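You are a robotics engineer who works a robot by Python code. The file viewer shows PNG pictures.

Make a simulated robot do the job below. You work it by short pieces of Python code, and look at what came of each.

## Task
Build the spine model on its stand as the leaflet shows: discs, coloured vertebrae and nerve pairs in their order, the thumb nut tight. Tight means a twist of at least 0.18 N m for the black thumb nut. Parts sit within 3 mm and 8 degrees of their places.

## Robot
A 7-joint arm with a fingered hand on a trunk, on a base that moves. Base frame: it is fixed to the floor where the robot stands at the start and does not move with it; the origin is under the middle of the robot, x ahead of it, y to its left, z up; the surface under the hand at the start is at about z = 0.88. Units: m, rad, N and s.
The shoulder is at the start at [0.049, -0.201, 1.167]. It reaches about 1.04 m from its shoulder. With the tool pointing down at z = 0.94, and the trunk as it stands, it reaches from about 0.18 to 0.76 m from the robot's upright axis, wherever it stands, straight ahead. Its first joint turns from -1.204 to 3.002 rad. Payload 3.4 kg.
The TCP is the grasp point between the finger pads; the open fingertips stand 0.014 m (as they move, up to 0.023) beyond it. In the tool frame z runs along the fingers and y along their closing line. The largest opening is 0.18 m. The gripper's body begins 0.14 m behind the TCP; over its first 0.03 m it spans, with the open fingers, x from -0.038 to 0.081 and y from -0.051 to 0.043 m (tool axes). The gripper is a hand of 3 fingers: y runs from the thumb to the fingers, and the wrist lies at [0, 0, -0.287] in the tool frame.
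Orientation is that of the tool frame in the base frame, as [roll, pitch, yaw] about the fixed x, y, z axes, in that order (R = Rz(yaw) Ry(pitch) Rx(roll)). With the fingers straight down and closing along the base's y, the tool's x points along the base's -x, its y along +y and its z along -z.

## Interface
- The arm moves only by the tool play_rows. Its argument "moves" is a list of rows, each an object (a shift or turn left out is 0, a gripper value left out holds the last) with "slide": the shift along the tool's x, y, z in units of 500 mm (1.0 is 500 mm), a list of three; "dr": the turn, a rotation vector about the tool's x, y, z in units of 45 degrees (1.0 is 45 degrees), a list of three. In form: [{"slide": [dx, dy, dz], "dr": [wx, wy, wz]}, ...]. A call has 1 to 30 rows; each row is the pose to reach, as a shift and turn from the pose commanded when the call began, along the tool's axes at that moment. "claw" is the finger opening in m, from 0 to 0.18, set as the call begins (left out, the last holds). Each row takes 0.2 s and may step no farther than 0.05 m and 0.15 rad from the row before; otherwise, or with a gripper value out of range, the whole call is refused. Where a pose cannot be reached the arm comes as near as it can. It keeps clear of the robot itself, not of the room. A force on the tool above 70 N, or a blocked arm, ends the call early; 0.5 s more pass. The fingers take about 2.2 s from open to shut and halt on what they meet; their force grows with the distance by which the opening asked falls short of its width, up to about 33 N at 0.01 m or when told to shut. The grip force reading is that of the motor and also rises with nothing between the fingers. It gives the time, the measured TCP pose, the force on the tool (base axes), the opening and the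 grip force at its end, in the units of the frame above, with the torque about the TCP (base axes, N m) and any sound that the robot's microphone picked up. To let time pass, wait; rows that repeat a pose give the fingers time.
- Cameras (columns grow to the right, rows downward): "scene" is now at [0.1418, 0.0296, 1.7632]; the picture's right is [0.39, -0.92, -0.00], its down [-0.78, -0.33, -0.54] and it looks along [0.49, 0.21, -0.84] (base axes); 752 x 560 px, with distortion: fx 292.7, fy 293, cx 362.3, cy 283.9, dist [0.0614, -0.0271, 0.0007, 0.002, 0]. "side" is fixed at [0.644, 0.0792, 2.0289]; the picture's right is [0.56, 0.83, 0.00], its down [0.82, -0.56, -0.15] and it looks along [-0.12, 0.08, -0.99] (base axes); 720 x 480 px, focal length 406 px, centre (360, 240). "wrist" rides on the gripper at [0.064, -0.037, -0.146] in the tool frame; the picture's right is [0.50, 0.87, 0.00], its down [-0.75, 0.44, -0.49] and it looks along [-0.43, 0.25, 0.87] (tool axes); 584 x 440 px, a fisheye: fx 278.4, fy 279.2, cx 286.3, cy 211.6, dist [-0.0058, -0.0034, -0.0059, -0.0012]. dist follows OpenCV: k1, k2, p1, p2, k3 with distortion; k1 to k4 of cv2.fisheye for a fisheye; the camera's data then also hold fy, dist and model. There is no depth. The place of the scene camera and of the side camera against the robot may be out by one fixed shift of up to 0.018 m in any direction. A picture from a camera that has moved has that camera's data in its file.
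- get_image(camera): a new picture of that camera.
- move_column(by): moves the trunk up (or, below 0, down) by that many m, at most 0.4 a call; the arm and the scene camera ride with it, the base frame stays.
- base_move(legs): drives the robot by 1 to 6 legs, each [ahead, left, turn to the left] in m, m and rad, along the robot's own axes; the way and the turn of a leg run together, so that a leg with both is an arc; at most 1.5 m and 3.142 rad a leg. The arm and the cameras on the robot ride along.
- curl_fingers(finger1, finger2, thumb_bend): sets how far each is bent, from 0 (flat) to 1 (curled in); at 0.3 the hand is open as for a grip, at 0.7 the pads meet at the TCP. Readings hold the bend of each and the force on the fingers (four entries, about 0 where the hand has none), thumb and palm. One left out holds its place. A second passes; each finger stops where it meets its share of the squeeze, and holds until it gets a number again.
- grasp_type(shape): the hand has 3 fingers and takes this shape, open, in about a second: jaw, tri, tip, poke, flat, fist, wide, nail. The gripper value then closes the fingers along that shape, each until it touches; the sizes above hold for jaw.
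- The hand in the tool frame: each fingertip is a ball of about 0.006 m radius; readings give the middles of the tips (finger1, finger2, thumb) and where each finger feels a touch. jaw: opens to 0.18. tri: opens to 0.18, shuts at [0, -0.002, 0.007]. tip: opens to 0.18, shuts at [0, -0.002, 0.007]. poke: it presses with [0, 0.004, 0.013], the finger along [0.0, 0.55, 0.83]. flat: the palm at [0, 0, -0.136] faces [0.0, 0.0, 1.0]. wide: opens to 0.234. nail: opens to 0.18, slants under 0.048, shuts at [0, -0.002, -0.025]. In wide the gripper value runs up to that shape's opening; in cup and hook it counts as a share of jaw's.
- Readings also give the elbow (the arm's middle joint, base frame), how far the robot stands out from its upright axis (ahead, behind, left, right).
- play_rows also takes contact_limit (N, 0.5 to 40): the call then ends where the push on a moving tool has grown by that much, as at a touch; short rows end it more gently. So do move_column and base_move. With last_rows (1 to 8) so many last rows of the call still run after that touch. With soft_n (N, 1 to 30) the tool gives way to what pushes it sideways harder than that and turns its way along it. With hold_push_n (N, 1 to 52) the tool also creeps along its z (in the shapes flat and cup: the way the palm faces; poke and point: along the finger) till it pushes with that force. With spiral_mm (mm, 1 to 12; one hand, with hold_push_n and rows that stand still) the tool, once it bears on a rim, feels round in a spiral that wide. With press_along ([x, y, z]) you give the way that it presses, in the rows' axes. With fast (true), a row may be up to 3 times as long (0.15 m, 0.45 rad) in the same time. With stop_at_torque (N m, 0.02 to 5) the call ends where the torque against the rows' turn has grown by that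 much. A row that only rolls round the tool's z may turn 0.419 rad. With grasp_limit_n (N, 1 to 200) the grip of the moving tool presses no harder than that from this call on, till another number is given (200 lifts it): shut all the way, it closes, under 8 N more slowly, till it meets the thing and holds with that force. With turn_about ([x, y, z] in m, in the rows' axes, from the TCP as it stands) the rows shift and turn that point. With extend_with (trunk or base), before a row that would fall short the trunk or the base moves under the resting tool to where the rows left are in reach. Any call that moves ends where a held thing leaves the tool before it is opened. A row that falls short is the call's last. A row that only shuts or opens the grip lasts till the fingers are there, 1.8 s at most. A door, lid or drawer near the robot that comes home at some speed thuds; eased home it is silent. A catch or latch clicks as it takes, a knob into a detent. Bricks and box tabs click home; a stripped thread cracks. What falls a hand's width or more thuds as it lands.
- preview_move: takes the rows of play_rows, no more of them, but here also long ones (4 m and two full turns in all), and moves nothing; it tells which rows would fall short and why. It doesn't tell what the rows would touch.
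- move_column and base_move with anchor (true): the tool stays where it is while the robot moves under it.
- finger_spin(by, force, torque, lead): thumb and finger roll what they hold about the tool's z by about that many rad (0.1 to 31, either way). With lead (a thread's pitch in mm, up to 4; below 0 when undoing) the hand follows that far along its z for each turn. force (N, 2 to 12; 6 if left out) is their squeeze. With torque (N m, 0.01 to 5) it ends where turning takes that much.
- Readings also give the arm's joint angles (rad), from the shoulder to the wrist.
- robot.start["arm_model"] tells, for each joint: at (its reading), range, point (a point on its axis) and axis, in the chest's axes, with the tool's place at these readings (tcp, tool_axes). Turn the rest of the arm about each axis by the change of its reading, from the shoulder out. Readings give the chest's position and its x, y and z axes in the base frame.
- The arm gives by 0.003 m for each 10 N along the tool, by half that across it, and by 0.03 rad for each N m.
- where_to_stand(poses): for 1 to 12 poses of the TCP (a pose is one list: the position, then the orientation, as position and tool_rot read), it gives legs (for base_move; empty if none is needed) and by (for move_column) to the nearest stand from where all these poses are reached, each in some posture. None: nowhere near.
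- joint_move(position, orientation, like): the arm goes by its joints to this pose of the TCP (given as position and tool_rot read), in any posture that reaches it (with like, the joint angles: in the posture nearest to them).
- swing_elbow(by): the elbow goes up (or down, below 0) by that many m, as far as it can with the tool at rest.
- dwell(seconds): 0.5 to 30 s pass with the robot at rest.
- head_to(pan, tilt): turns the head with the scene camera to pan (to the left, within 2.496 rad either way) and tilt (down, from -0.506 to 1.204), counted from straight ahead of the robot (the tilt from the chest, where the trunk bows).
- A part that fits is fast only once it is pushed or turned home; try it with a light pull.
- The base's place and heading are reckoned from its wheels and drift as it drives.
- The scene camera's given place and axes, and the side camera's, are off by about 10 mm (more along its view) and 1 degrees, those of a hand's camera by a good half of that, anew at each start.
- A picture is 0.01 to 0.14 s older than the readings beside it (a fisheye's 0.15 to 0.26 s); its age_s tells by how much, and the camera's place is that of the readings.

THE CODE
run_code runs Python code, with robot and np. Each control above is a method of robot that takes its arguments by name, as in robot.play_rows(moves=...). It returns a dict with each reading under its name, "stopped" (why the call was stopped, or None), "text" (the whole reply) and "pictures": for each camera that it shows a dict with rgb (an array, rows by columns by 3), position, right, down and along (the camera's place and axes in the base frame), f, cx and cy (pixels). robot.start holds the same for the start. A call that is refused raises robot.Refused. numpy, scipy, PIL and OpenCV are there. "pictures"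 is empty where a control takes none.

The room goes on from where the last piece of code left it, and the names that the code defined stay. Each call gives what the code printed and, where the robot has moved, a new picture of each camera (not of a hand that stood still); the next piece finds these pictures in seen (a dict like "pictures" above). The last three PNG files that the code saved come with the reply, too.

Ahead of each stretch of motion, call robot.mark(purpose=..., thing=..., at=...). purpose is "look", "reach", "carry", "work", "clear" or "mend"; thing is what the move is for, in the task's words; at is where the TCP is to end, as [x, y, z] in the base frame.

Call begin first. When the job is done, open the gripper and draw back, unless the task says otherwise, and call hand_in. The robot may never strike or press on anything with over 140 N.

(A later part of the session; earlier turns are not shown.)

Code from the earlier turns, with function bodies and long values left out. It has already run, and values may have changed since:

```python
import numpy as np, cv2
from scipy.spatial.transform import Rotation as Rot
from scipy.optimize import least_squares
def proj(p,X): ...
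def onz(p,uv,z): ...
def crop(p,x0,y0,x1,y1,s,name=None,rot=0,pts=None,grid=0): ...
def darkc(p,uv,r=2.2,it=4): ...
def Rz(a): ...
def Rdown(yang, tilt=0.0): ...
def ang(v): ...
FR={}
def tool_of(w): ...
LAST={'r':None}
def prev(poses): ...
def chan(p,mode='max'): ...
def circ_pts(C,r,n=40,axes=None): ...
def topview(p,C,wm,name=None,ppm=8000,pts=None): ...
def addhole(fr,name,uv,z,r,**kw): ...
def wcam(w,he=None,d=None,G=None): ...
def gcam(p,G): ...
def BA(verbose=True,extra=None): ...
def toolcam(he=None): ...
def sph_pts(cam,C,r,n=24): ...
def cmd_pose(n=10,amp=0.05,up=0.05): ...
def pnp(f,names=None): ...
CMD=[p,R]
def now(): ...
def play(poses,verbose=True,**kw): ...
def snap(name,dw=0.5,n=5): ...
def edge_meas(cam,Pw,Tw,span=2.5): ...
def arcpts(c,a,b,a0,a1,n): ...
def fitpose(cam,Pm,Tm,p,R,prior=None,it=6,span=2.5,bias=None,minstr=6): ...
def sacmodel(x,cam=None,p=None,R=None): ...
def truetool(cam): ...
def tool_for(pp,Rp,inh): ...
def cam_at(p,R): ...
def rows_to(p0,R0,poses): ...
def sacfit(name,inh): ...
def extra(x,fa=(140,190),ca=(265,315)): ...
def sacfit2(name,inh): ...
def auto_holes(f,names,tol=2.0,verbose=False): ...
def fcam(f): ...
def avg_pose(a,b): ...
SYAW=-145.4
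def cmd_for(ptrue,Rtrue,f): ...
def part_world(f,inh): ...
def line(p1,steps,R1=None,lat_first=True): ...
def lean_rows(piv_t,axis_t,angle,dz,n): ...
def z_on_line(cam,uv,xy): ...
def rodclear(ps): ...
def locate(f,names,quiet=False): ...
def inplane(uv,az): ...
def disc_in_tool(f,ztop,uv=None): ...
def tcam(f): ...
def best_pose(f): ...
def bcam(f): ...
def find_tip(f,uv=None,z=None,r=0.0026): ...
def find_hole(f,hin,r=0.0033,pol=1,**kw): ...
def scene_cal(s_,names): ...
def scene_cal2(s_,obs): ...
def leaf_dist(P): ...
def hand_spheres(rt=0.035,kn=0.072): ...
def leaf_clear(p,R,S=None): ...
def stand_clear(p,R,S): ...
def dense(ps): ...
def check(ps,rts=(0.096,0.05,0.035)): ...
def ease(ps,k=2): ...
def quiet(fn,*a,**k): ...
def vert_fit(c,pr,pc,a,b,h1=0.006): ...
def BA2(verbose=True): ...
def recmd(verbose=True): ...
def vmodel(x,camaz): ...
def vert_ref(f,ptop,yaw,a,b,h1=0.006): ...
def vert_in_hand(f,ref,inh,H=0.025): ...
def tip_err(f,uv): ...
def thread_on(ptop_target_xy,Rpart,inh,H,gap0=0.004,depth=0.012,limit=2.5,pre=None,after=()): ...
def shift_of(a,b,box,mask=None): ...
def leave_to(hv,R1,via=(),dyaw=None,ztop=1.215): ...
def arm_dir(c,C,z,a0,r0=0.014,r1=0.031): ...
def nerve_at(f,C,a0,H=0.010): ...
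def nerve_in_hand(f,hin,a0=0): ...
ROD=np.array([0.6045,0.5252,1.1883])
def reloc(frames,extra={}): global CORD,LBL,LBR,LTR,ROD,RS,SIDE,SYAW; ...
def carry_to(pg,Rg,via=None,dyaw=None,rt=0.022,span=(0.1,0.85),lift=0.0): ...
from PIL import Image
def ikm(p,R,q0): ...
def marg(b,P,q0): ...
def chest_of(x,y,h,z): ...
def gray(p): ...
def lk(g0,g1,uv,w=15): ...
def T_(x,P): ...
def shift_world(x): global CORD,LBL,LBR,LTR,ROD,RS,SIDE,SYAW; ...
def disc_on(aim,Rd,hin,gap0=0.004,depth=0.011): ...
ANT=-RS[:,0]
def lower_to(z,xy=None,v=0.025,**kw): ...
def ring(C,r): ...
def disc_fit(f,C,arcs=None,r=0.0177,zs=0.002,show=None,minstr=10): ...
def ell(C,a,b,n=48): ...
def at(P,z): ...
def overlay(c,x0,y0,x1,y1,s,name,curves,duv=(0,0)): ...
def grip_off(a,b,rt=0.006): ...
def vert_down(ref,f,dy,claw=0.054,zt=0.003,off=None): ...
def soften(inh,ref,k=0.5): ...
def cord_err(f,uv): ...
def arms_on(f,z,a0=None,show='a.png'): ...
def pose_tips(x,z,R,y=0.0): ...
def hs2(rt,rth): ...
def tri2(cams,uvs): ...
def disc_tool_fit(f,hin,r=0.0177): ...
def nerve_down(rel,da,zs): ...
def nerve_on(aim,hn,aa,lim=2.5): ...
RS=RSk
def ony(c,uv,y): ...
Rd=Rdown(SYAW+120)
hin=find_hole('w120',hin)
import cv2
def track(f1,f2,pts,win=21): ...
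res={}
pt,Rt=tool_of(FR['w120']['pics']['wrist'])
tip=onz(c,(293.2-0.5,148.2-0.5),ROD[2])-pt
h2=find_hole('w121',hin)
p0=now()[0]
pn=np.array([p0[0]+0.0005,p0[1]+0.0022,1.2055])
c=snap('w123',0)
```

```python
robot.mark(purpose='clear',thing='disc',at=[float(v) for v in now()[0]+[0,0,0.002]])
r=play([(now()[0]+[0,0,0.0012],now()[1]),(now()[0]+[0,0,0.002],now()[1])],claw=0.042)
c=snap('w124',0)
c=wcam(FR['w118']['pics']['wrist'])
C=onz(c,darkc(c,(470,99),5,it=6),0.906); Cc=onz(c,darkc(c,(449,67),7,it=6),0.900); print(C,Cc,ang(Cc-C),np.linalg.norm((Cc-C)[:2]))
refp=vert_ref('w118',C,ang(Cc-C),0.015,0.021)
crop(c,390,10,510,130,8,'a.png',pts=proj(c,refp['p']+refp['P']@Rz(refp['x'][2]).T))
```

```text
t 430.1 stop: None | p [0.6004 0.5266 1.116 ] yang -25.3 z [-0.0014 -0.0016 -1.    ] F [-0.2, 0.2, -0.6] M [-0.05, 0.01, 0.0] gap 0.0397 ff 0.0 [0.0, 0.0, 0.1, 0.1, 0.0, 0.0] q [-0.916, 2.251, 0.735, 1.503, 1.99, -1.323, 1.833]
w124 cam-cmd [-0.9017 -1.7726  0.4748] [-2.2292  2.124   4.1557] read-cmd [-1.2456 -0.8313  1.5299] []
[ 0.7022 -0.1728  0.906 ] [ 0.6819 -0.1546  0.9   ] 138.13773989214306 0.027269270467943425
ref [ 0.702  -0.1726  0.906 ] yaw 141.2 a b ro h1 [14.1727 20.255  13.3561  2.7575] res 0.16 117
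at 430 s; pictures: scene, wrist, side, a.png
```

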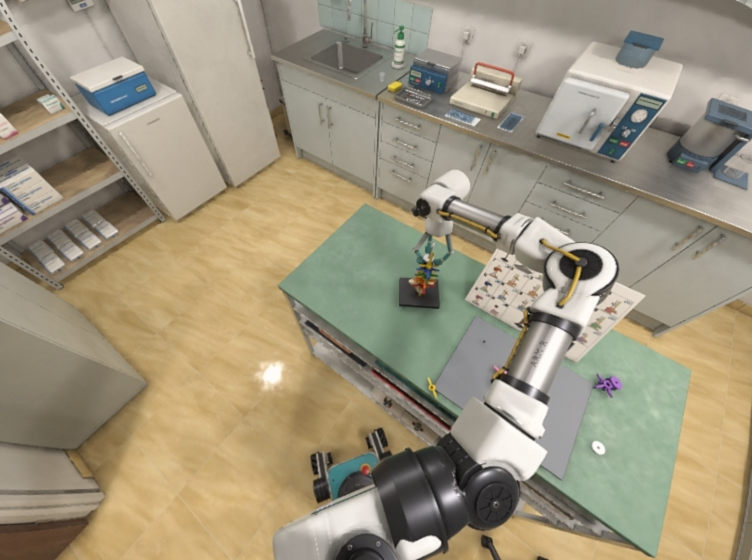

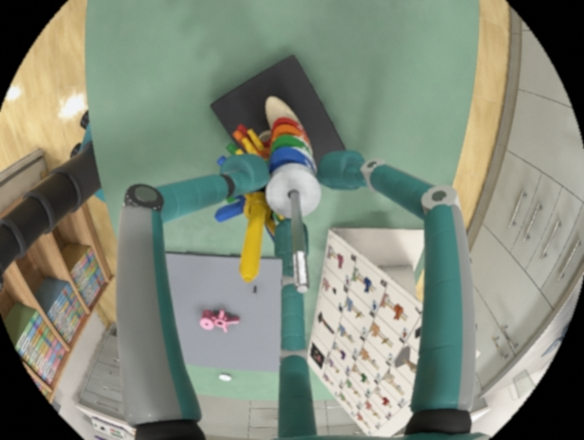

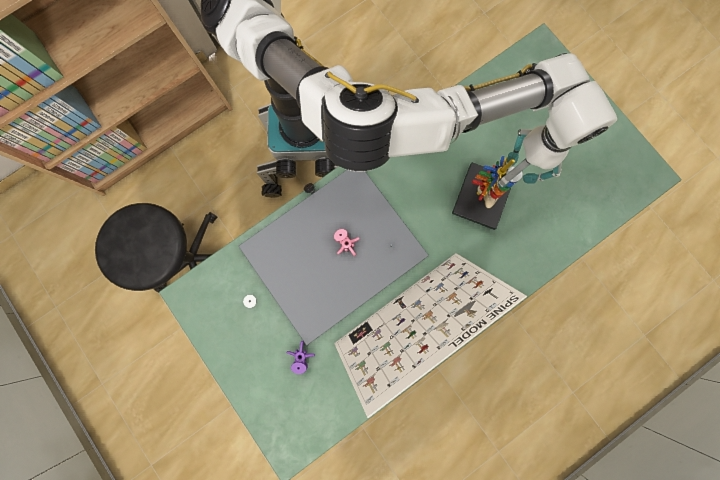

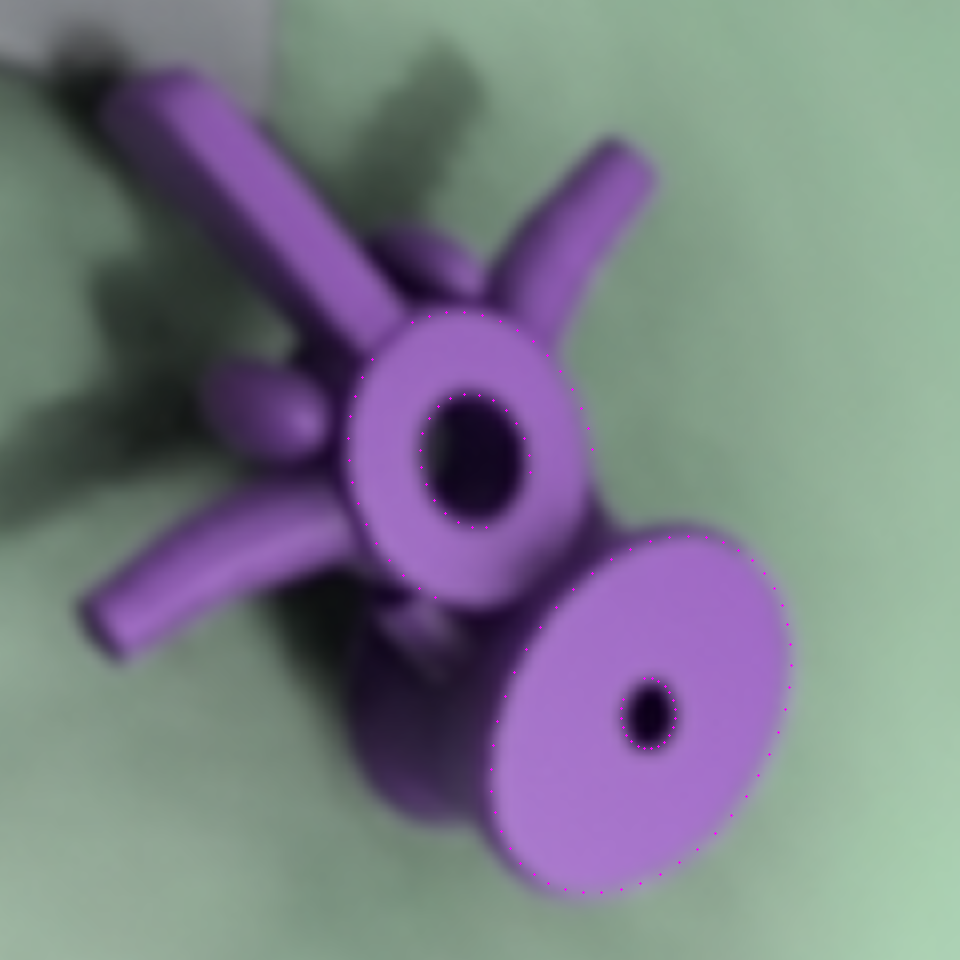

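```python
def vert_multi(fs,p0,yaw,a,b,h1=0.006,sh1=1e-5,show=None):
    cs=[wcam(FR[f]['pics']['wrist']) for f in fs]; n=len(fs)
    x=np.r_[p0,np.radians(yaw),0,0,a,b,0.0135,h1,np.zeros(3*n)]
    def mdl(x,i):
        P,T_=vmodel([x[6],x[7],x[8],x[9],0],0); R=Rz(x[3])@Rot.from_rotvec([x[4],x[5],0]).as_matrix(); return x[:3]+x[10+3*i:13+3*i]+P@R.T,T_@R.T
    for k in range(8):
        M=[]
        for i,c in enumerate(cs):
            P,T_=mdl(x,i); u,nrm,off,stg=edge_meas(c,P,T_,3.5 if k<4 else 2); M.append((u+nrm*off[:,None],nrm,np.clip(stg/20,0,1)*(stg>6)))
        def fun(y):
            return np.concatenate([w*((proj(c,mdl(y,i)[0])-tg)*nr).sum(1)/0.2 for i,(c,(tg,nr,w)) in enumerate(zip(cs,M))]+[y[10:]/0.001,[(y[9]-h1)/sh1]])
        so=least_squares(fun,x,loss='cauchy',x_scale=1e-3); x=so.x
    sd=np.sqrt(np.diag(np.linalg.inv(so.jac.T@so.jac)))
    print('p',x[:3],'yaw,roll,pitch',np.degrees(x[3:6]),'sd',np.degrees(sd[3:6]),'a b ro h1',x[6:10]*1e3,'sd',sd[9]*1e3,'offs',x[10:]*1e3,'cost %.1f'%so.cost)
    if show:
        ims=[]
        for i,c in enumerate(cs):
            u=proj(c,mdl(x,i)[0]); u0=u.mean(0).astype(int); im=crop(c,u0[0]-65,u0[1]-65,u0[0]+65,u0[1]+55,4,pts=u); ims.append(np.array(im))
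        Image.fromarray(np.hstack(ims)).save(show)
    return x
for f in ('w112','w113','w118','w119','w104','w105'):
    c=wcam(FR[f]['pics']['wrist']); print(f,proj(c,refp['p'])[0],c['position'])
x=vert_multi(['w112','w113','w118','w119'],refp['p'],141,0.0142,0.0203,h1=0.003,sh1=0.01)
x=vert_multi(['w112','w113','w118','w119'],x[:3],141,0.0142,0.0203,show='a.png')
```

```text
w112 [390.8062  -3.3826] [ 0.6183 -0.1518  1.0821]
w113 [417.5342 -12.6759] [ 0.6197 -0.1499  1.0442]
w118 [470.5717  98.7293] [ 0.5687 -0.1761  1.0793]
w119 [501.5145 110.933 ] [ 0.5678 -0.1752  1.0442]
w104 [34.2607 10.818 ] [0.531  0.0527 1.1237]
w105 [ 0.2046 18.3255] [0.5301 0.049  1.0651]
p [ 0.7031 -0.1723  0.9041] yaw,roll,pitch [140.6831  -1.1347  -6.2714] sd [0.1754 0.2634 0.4249] a b ro h1 [15.4643 20.3335 13.6703  6.7479] sd 0.19258987274969086 offs [-0.5811 -0.3754 -0.1566 -0.7882  0.2189  0.8551  0.7598 -0.4599 -0.4076  0.5934  0.9703  0.0085] cost 161.6
p [ 0.7026 -0.1722  0.9048] yaw,roll,pitch [140.7413  -0.6387  -5.0389] sd [0.15   0.2144 0.2564] a b ro h1 [15.1512 20.3355 13.5955  6.0015] sd 0.010318809413866434 offs [-0.4399 -0.3516 -0.1633 -0.5674  0.2421  0.5714  0.6194 -0.5279 -0.2856  0.4086  0.8967 -0.0076] cost 158.2
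at 430 s; pictures: none, as the robot has not moved
```

```python
xp=vert_multi(['w118','w119','w112'],x[:3],141,0.015,0.0203)
Rp=Rz(xp[3])@Rot.from_rotvec([0,np.radians(-5.3),0]).as_matrix(); pp=xp[:3]
o_=grip_off(0.0148,0.0203); print(o_)
for dy in (120,240):
  for k in (1,0.5,0):
    Rpk=Rz(xp[3])@Rot.from_rotvec([0,np.radians(-5.3*k),0]).as_matrix()
    Rg=Rpk@Rdown(dy); g=pp+Rp@[o_[0],0,-0.003]; hv=g+Rpk@[0,0,0.058]
    ps=leave_to(hv,Rg,[[0.575,0.05,1.075]])
    t=prev(ps); t2=prev(ps+[(g+Rpk@[0,0,0.03],Rg),(g,Rg)])
    print(dy,k,len(ps),t.split('\n')[0][:100],'|',t2.split('\n')[0][:200]); check(ps+[(g,Rg)],(0.032,))
c=wcam(FR['w119']['pics']['wrist']); P,T_=vmodel([xp[6],xp[7],xp[8],xp[9],0],0)
im=crop(c,415,5,545,145,7,'b.png',pts=proj(c,pp+xp[13:16]+P@Rp.T))
```

```text
p [ 0.7029 -0.1724  0.9046] yaw,roll,pitch [140.7308  -0.6379  -5.0173] sd [0.1681 0.2299 0.2694] a b ro h1 [15.1397 20.3302 13.5956  6.0014] sd 0.010283518108253904 offs [ 0.3626 -0.3587 -0.1287  0.1512  1.0667  0.1487 -0.6937 -0.1876 -0.0189] cost 134.3
(np.float64(0.0022), np.float64(0.022949999999999998))
120 1 24 every row is in reach | every row is in reach
 r 0.032 stand 0.016 leaf 0.0432
120 0.5 24 every row is in reach | every row is in reach
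 r 0.032 stand 0.016 leaf 0.0423
120 0 24 every row is in reach | every row is in reach
 r 0.032 stand 0.016 leaf 0.0414
240 1 24 every row is in reach | every row is in reach
 r 0.032 stand 0.016 leaf 0.0432
240 0.5 24 every row is in reach | every row is in reach
 r 0.032 stand 0.016 leaf 0.0423
240 0 24 every row is in reach | every row is in reach
 r 0.032 stand 0.016 leaf 0.0414
at 430 s; pictures: scene, wrist, side, b.png
```

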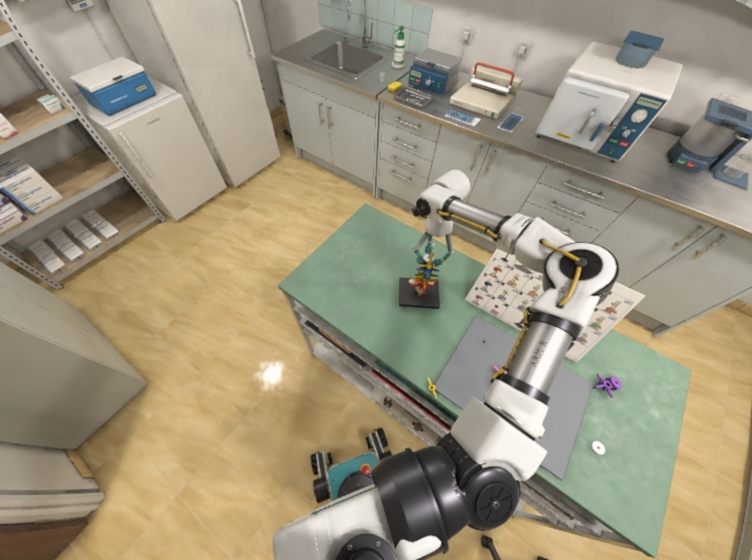

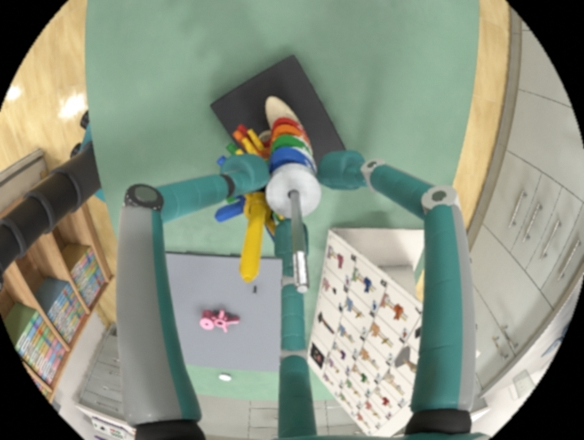

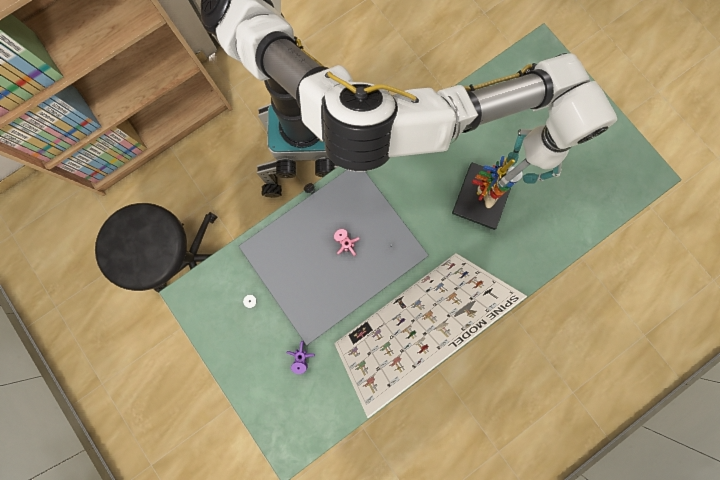

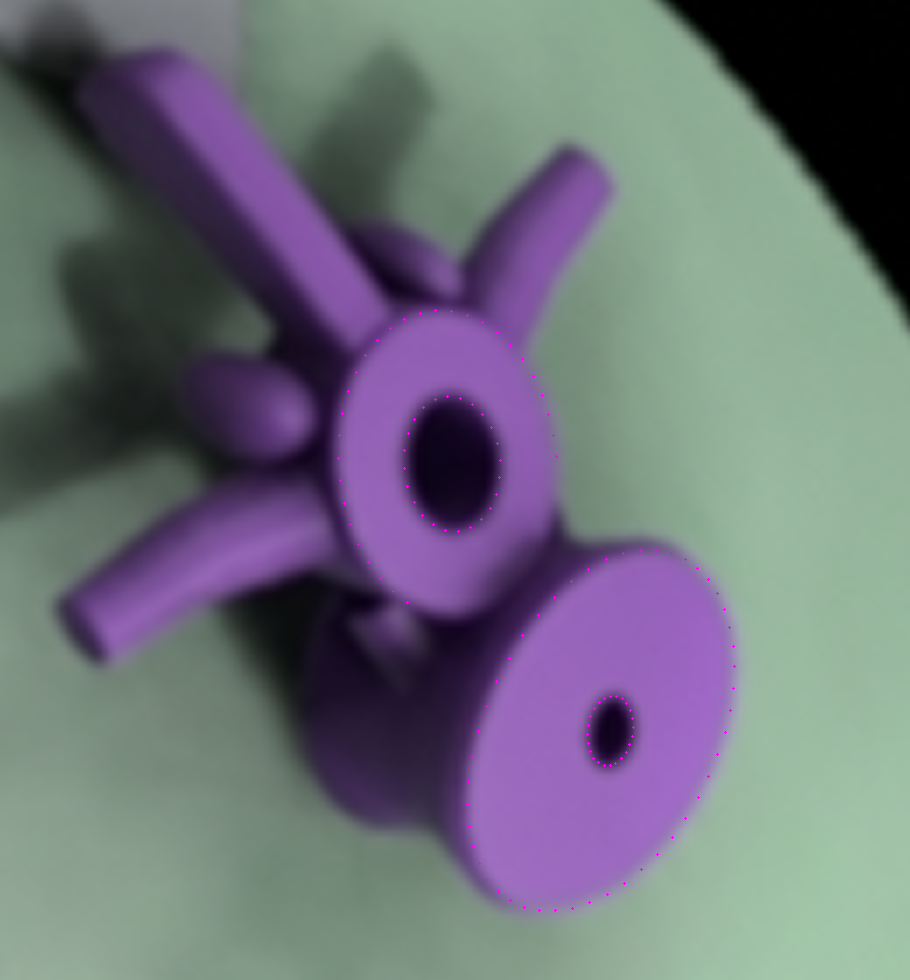

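```python
Rg=Rp@Rdown(120); g=pp+Rp@[0.0022,0,-0.003]; hv=g+Rp@[0,0,0.055]
ps=leave_to(hv,Rg,[[0.575,0.05,1.075]]); t=prev(ps); assert 'every row' in t; check(ps,(0.027,))
robot.mark(purpose='reach',thing='purple vertebra',at=[float(v) for v in g])
r=play(ps)
c=snap('w125')
xp=vert_multi(['w125','w118','w119'],xp[:3],141,0.015,0.0203)
xq=vert_multi(['w125','w118','w119'],xp[:3],141,0.015,0.0203,sh1=0.002)
P,T_=vmodel([xp[6],xp[7],xp[8],xp[9],0],0); Rp2=Rz(xp[3])@Rot.from_rotvec([xp[4],xp[5],0]).as_matrix()
im=crop(c,220,100,370,240,7,'b.png',pts=proj(c,xp[:3]+xp[10:13]+P@Rp2.T))
```

```text
r 0.027 stand 0.013 leaf 0.0607
t 435.6 stop: None | p [ 0.7103 -0.1782  0.9548] yang -99.3 z [-0.0763  0.0603 -0.9953] F [-0.9, 0.4, -0.2] M [0.0, 0.01, -0.02] gap 0.0424 ff 0.1 [0.1, 0.0, 0.0, 0.0, 0.0, 0.1] q [-0.738, 1.33, 0.895, 0.644, 1.405, -1.587, 1.634]
w125 cam-cmd [ 4.6407 -5.3767 -0.1965] [0.8598 4.3125 2.656 ] read-cmd [ 5.8126 -3.6941 -1.6784] ['mean force: [0.1, 0.17, 0.12]']
p [ 0.7025 -0.1725  0.9053] yaw,roll,pitch [140.8699  -0.7702  -5.294 ] sd [0.1232 0.1773 0.1716] a b ro h1 [15.1301 20.2895 13.5369  6.0006] sd 0.010041574490179027 offs [-1.6724 -0.275   0.7867  0.3538 -0.2538 -0.3654  0.1281  1.1672 -0.1683] cost 131.6
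p [ 0.7029 -0.1725  0.9049] yaw,roll,pitch [140.7894  -0.8245  -5.5995] sd [0.1349 0.1888 0.2788] a b ro h1 [15.2229 20.329  13.5876  6.243 ] sd 0.16430784719364594 offs [-2.2938 -0.2958  0.6598  0.3045 -0.2322 -0.3965  0.0883  1.1933 -0.1187] cost 130.9
at 436 s; pictures: scene, wrist, side, b.png
```

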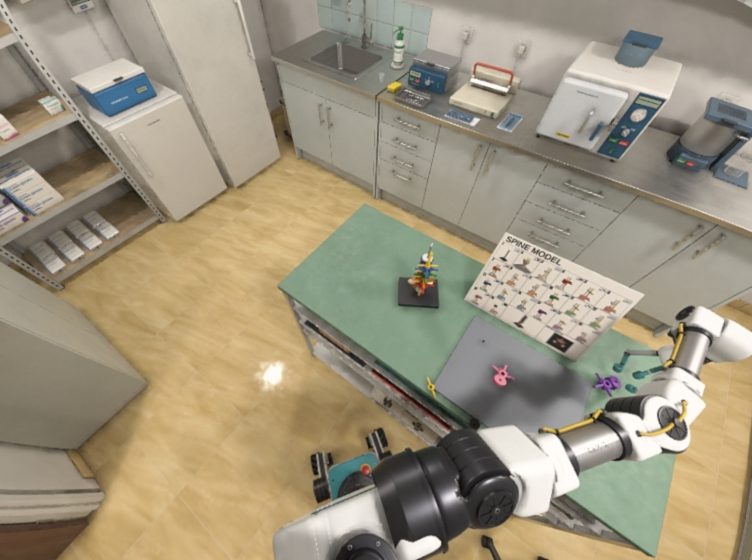

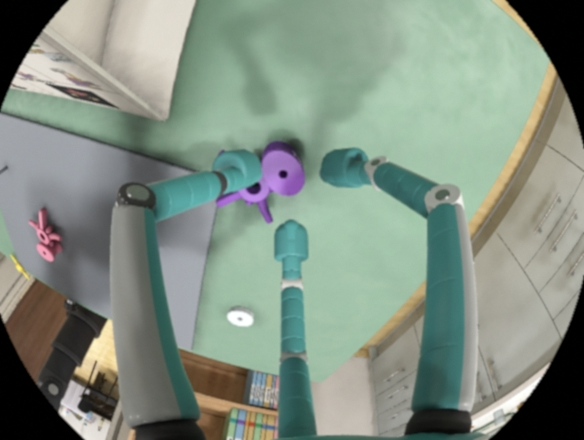

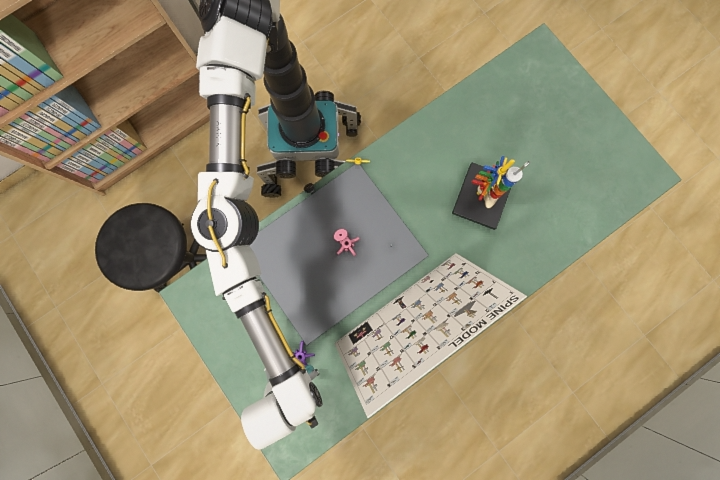

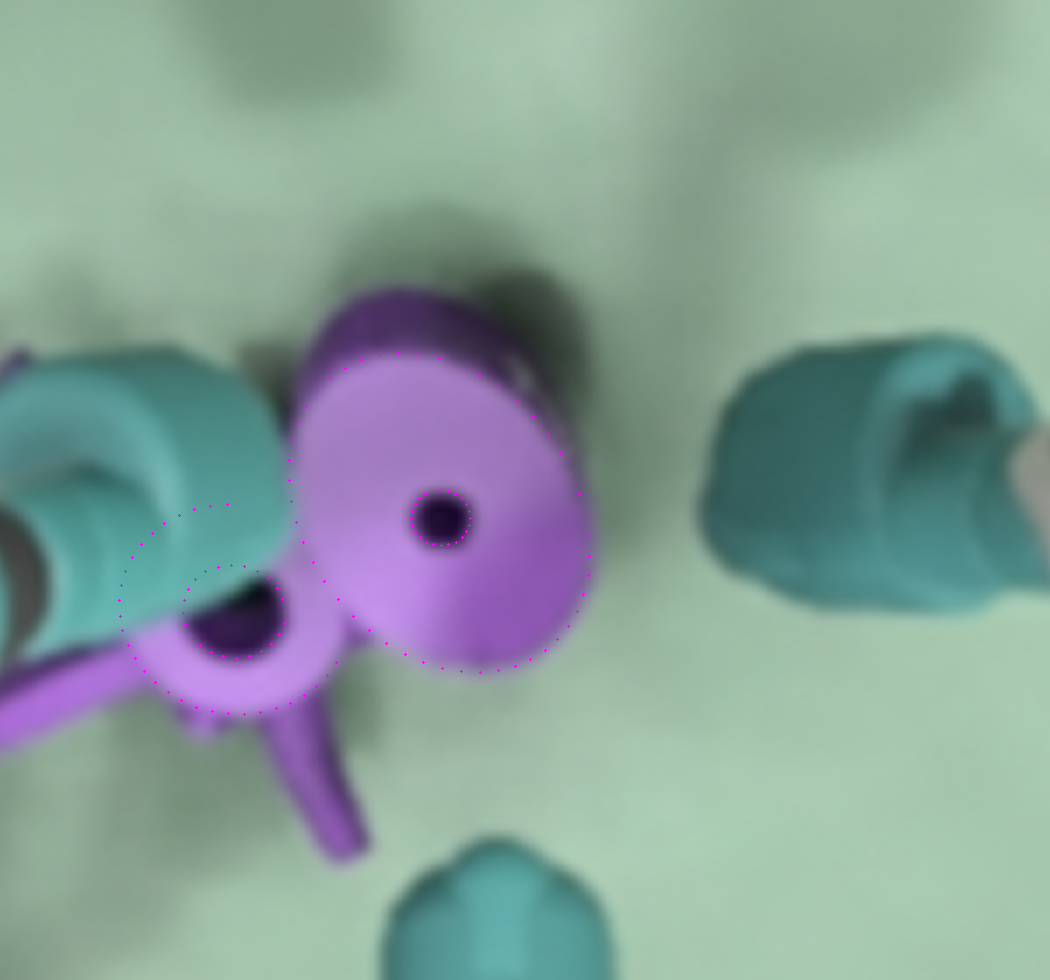

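```python
pp=xp[:3]+0.5*xp[10:13]; Rp=Rz(xp[3])@Rot.from_rotvec([np.radians(-0.4),np.radians(-5.3),0]).as_matrix()
Rg=Rp@Rdown(120); g=pp+Rp@[0.0022,0,-0.003]; up=Rp[:,2]
p0=now()[0]; tgt=g+up*0.022
ps=[(p0+(tgt-p0)*k,Rg) for k in (0.3,0.65,0.9,1)]
assert 'every row' in prev(ps)
r=play(ps,claw=0.052)
c=snap('w126',0)
xp2=vert_multi(['w126','w125','w118','w119'],xp[:3],141,0.015,0.0203)
pt,Rt=tool_of(FR['w126']['pics']['wrist']); pw=xp2[:3]+xp2[10:13]
print('want TCP minus actual, part frame',Rp.T@(pw+Rp@[0.0022,0,-0.003]-pt)*1e3)
```

```text
t 437.4 stop: None | p [ 0.7059 -0.1755  0.9245] yang -99.2 z [-0.0705  0.0653 -0.9954] F [0.0, 0.4, -0.3] M [-0.02, -0.01, 0.01] gap 0.0524 ff 0.0 [0.0, 0.1, 0.0, 0.0, 0.0, 0.1] q [-0.686, 1.304, 0.796, 0.649, 1.433, -1.529, 1.634]
w126 cam-cmd [ 4.6605 -4.2528  0.5592] [1.3397 4.4681 1.2891] read-cmd [ 4.6164 -3.053  -0.2794] []
p [ 0.7021 -0.1723  0.9054] yaw,roll,pitch [141.0741  -0.9071  -5.5294] sd [0.0775 0.1496 0.1205] a b ro h1 [15.1494 20.2805 13.3857  6.0001] sd 0.009967580645846033 offs [-0.1821  0.2966 -0.2475 -1.2233 -0.4922  0.6041  0.5063 -0.4527 -0.1616  0.2846  0.9495 -0.052 ] cost 177.3
want TCP minus actual, part frame [  6.4225  -0.9872 -23.624 ]
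at 437 s; pictures: scene, wrist, side
```

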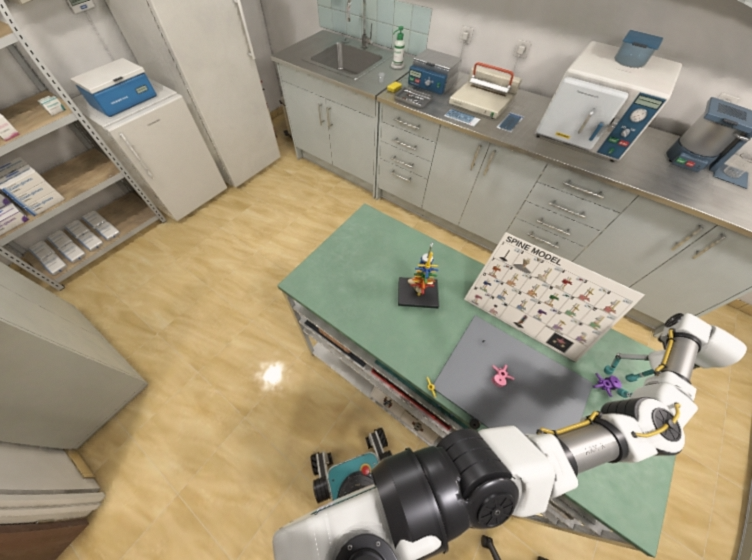

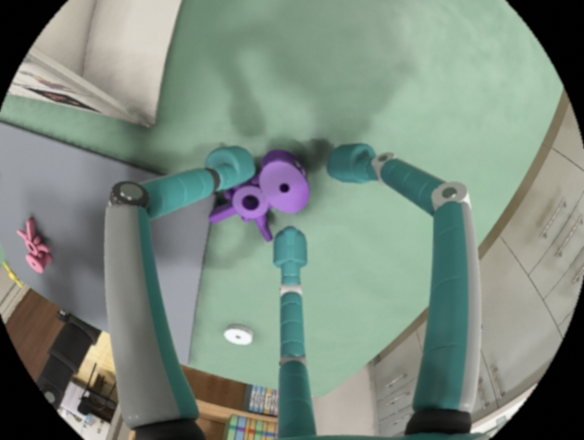

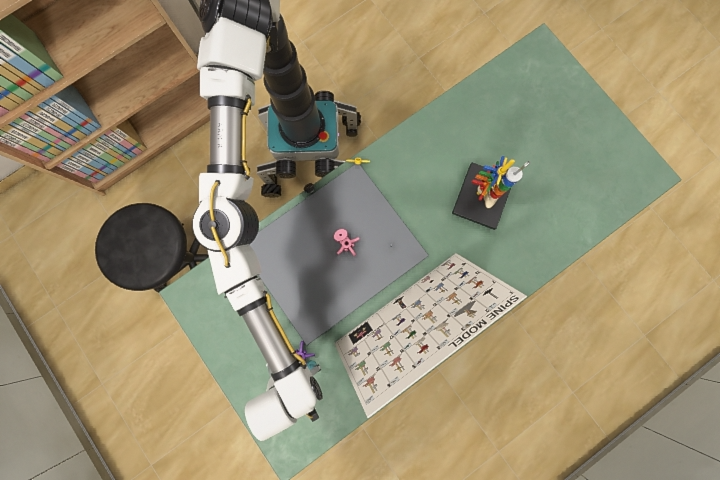

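```python
recmd()
print(LAST['r']['chest position'],LAST['r']['chest axes'])
```

```text
cmd now [ 0.7015 -0.1726  0.925 ] moved by [ 0.1792 -0.1313  0.2525] [-0.0048 -0.3165  0.1283] fit 0.94
[-0.0932, 0.259, 1.3425] [[0.5398, 0.8418, -0.0051], [-0.8418, 0.5398, 0.0079], [0.0094, 0.0, 1.0]]
at 437 s; pictures: scene, wrist, side
```

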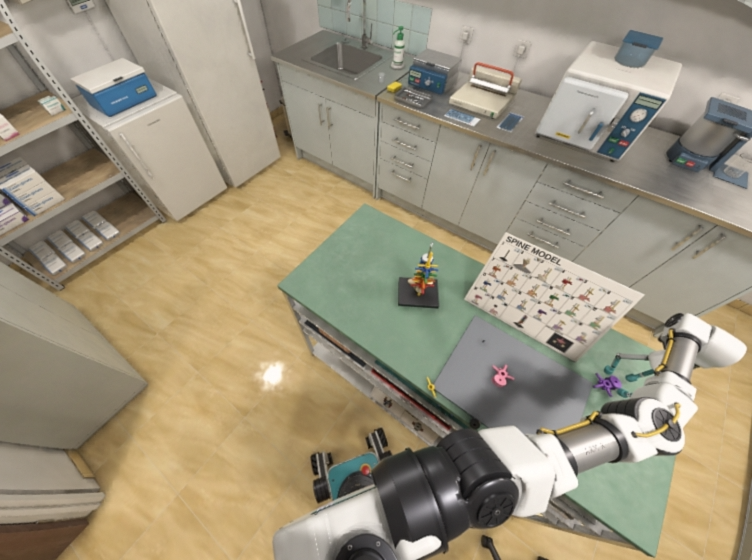

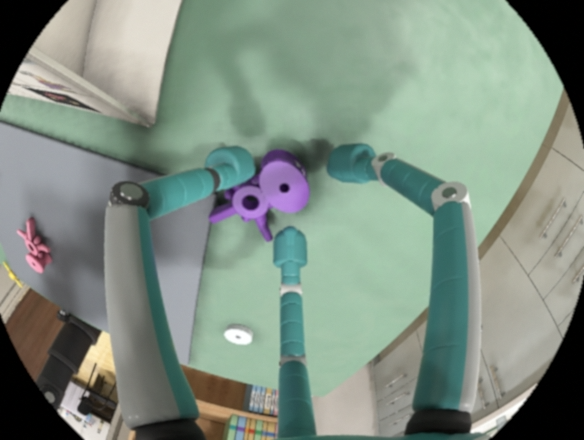

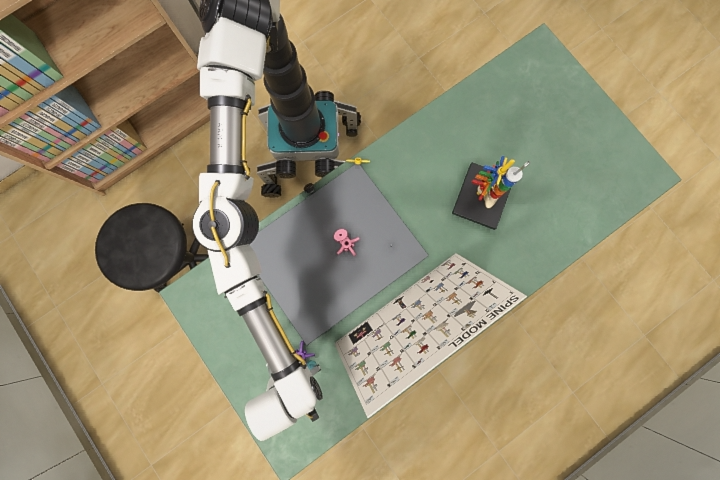

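```python
p0=now()[0]; d=Rp@np.array([0.0058,-0.0009,0]); Rp=Rz(xp2[3])@Rot.from_rotvec([np.radians(-0.6),np.radians(-5.4),0]).as_matrix(); Rg=Rp@Rdown(120); up=Rp[:,2]
ps=[(p0+d*0.8-up*0.002,Rg),(p0+d-up*0.007,Rg),(p0+d-up*0.014,Rg),(p0+d-up*0.0195,Rg),(p0+d-up*0.0225,Rg),(p0+d-up*0.0236,Rg)]
assert 'every row' in prev(ps)
r=play(ps,contact_limit=4)
c=snap('w127',0)
xp3=vert_multi(['w127','w126','w125','w118'],xp[:3],141,0.015,0.0203)
pt,Rt=tool_of(FR['w127']['pics']['wrist']); pw=xp3[:3]+xp3[10:13]
print('want TCP minus actual, part frame',Rp.T@(pw+Rp@[0.0022,0,-0.003]-pt)*1e3)
```

```text
t 439.2 stop: None | p [ 0.6981 -0.1703  0.9013] yang -99.2 z [-0.0685  0.065  -0.9955] F [0.3, -0.5, -0.4] M [-0.01, -0.01, 0.03] gap 0.0525 ff 0.1 [0.1, 0.0, 0.0, 0.0, 0.0, 0.0] q [-0.716, 1.262, 0.778, 0.716, 1.45, -1.487, 1.672]
w127 cam-cmd [ 2.802  -4.3916 -0.4796] [-2.905   3.4778 -3.628 ] read-cmd [ 2.1228 -3.6503 -0.78  ] []
p [ 0.7017 -0.1723  0.9055] yaw,roll,pitch [141.0945  -1.0708  -5.4811] sd [0.0809 0.1798 0.1448] a b ro h1 [15.1735 20.3039 13.2564  5.9996] sd 0.0099998671103371 offs [-0.2987  0.3762  0.0677  0.2775  0.4021 -0.1576 -0.765  -0.4106  0.7417  1.0593 -0.3682 -0.484 ] cost 173.4
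want TCP minus actual, part frame [-0.048  -0.978   1.2272]
at 439 s; pictures: scene, wrist, side
```

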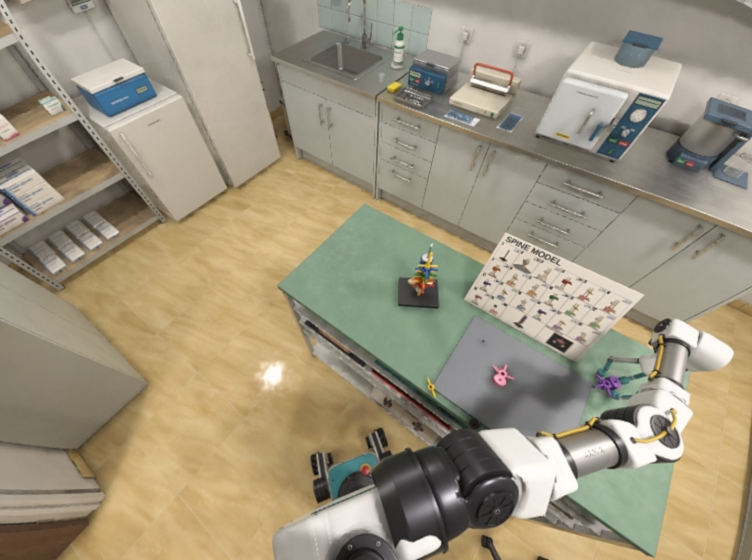

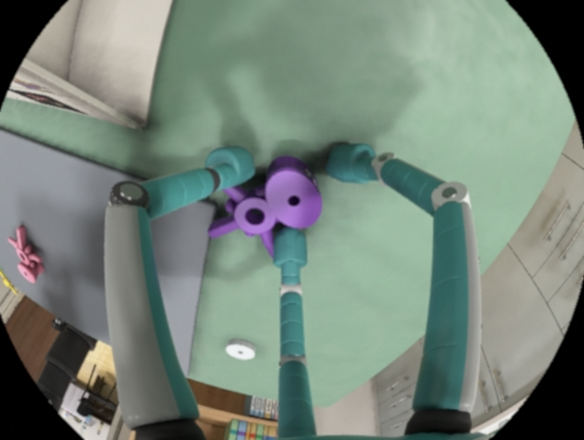

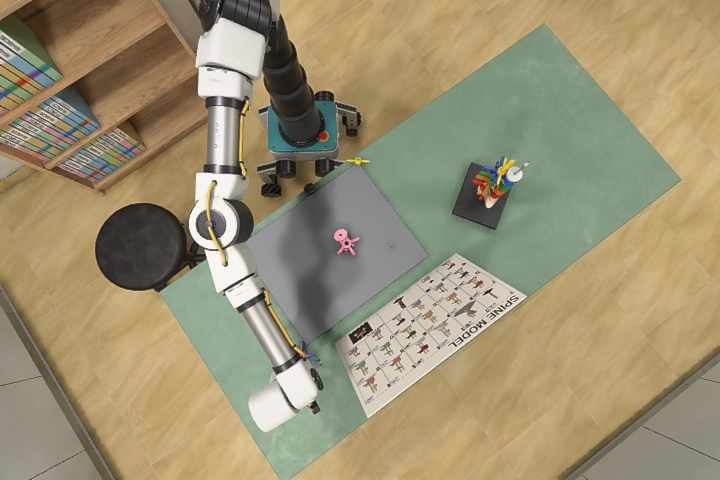

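```python
def ref_from(f,x,i=0):
    c=wcam(FR[f]['pics']['wrist']); pt,Rt=tool_of(FR[f]['pics']['wrist']); p=x[:3]+x[10+3*i:13+3*i]; R=Rz(x[3])@Rot.from_rotvec([x[4],x[5],0]).as_matrix()
    Pm,Tm=vmodel([x[6],x[7],x[8],x[9],0],0); u,nrm,off,stg=edge_meas(c,p+Pm@R.T,Tm@R.T,2); good=(stg>8)&(np.abs(off)<0.9); print('good',good.sum(),'res %.2f'%np.median(np.abs(off[good])))
    return dict(P=Pm[good],T=Tm[good],bias=off[good],inh=(Rt.T@(p-pt),Rt.T@R),p=p,x=x)
ref2=ref_from('w127',xp3)
r=play([now()]*4,claw=0,grasp_limit_n=6)
ff=r['finger forces']
if min(ff[0],ff[1],ff[4])<2: r=play([now()]*3)
c=snap('w128',0); inh,im=vert_in_hand('w128',ref2,ref2['inh']); Image.fromarray(np.array(im)).save('a.png')
```

```text
good 116 res 0.13
t 441.0 stop: None | p [ 0.6978 -0.1702  0.9013] yang -99.2 z [-0.0685  0.065  -0.9955] F [0.1, 0.0, 0.2] M [0.0, -0.02, 0.01] gap 0.0328 ff 4.2 [3.7, 3.6, 0.1, 0.0, 3.5, 0.0] q [-0.719, 1.26, 0.784, 0.721, 1.449, -1.487, 1.674]
   > mean force: [0.1, -0.19, -0.04]
   > touch: [[0.0163, 0.0105, 0.0073], [-0.0156, 0.0099, 0.0075], [0.0005, -0.0175, 0.0068]]
w128 cam-cmd [ 2.5955 -4.2237 -0.4722] [-3.1263  3.5234 -3.6213] read-cmd [ 1.8228 -3.5503 -0.78  ] ['mean force: [0.1, -0.19, -0.04]']
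in hand [ 2.7322  1.3837 -4.7465] shift [-0.8133  0.7996  0.5237] turn [-0.2717  0.2241 -0.7769] res 0.09 sd [0.1136 0.0796 0.2689 3.7552 3.9754 2.4117]
at 441 s; pictures: scene, wrist, side, a.png
```

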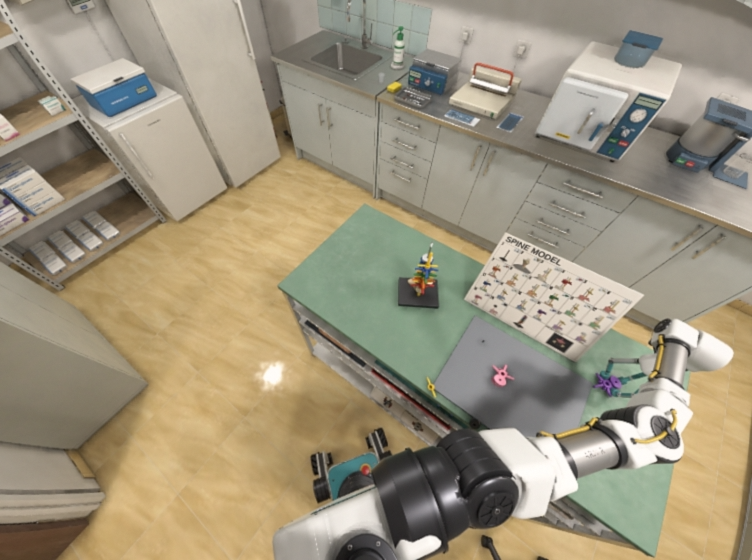

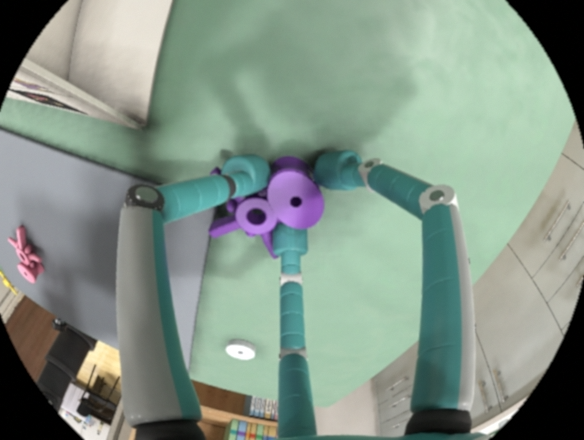

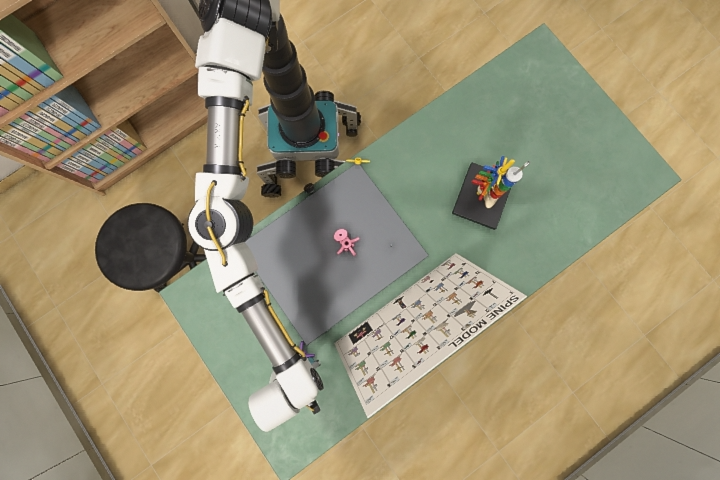

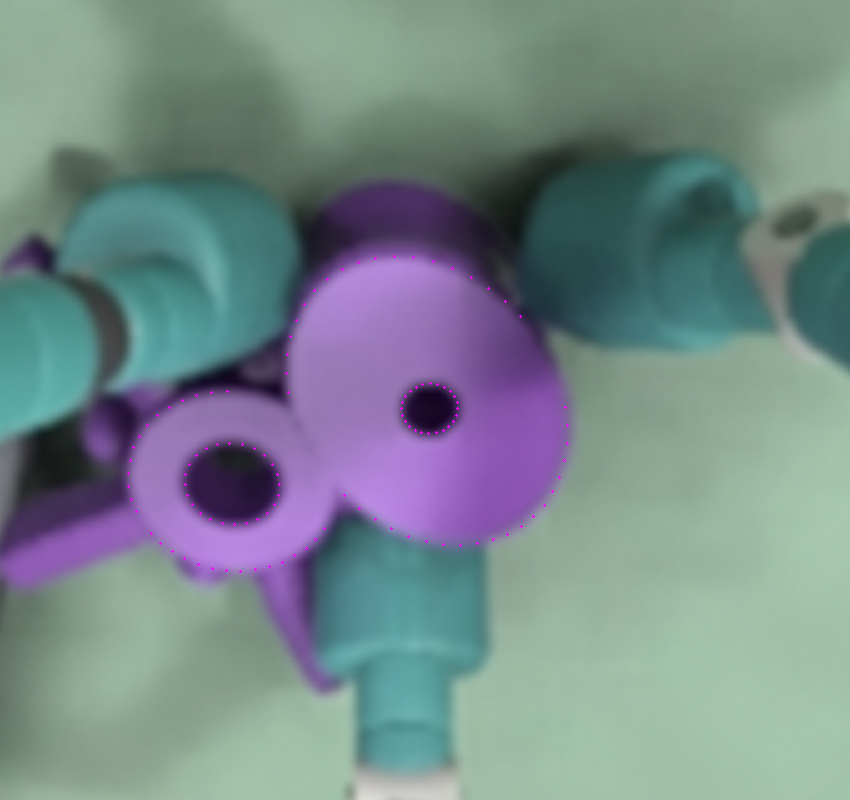

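```python
inh2=soften(inh,ref2); pg,Rg=tool_for([ROD[0],ROD[1],ROD[2]+0.025+0.013],RS,inh2)
p0,R0=now()
ps=[(p0+[0,0,0.005],R0),(p0+[0,0,0.016],R0)]
keepc=now(); CMD[0]=ps[-1][0]
ps+=carry_to(pg+[-0.004,-0.034,0],Rg,[p0+[-0.01,0.004,0.06],[0.575,0.02,1.075],[0.58,0.35,1.215]],rt=0.023)
CMD[0],CMD[1]=keepc
t=prev(ps); print(len(ps),t.split('\n')[0]); assert 'every row' in t
robot.mark(purpose='carry',thing='purple vertebra',at=[float(pg[0]),float(pg[1]),1.127])
r=play(ps)
c=snap('w129'); inh,im=vert_in_hand('w129',ref2,inh)
ut=proj(c,ROD)[0]; print(ut)
u0=ut.astype(int); overlay(c,u0[0]-60,u0[1]-50,u0[0]+60,u0[1]+60,8,'a.png',[([ROD],'red')])
```

```text
20 every row is in reach
 r 0.023 stand 0.027 leaf 0.0556
22 every row is in reach
t 445.7 stop: None | p [0.5965 0.4882 1.2227] yang -25.1 z [ 0.0035 -0.0127 -0.9999] F [1.0, 1.1, -1.1] M [0.0, -0.03, 0.02] gap 0.0329 ff 4.5 [3.5, 3.5, 0.0, 0.0, 3.3, 0.0] q [-0.845, 2.131, 0.979, 1.531, 1.915, -1.642, 1.859]
   > touch: [[0.0161, 0.0102, 0.0075], [-0.0134, 0.0083, 0.0076], [0.0012, -0.0171, 0.007]]
w129 cam-cmd [ 1.8945 -1.2603  0.9065] [ 0.3722  2.4278 -1.3616] read-cmd [ 0.3324 -0.5488  1.5466] ['mean force: [-0.57, -0.13, -0.04]']
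in hand [ 3.643   0.8548 -5.1845] shift [-1.3418 -0.1166  0.9508] turn [-0.0343 -0.0181 -1.134 ] res 0.16 sd [0.1284 0.0977 0.3234 5.0592 6.0944 3.1379]
[301.1521 127.2028]
at 446 s; pictures: scene, wrist, side, a.png
```

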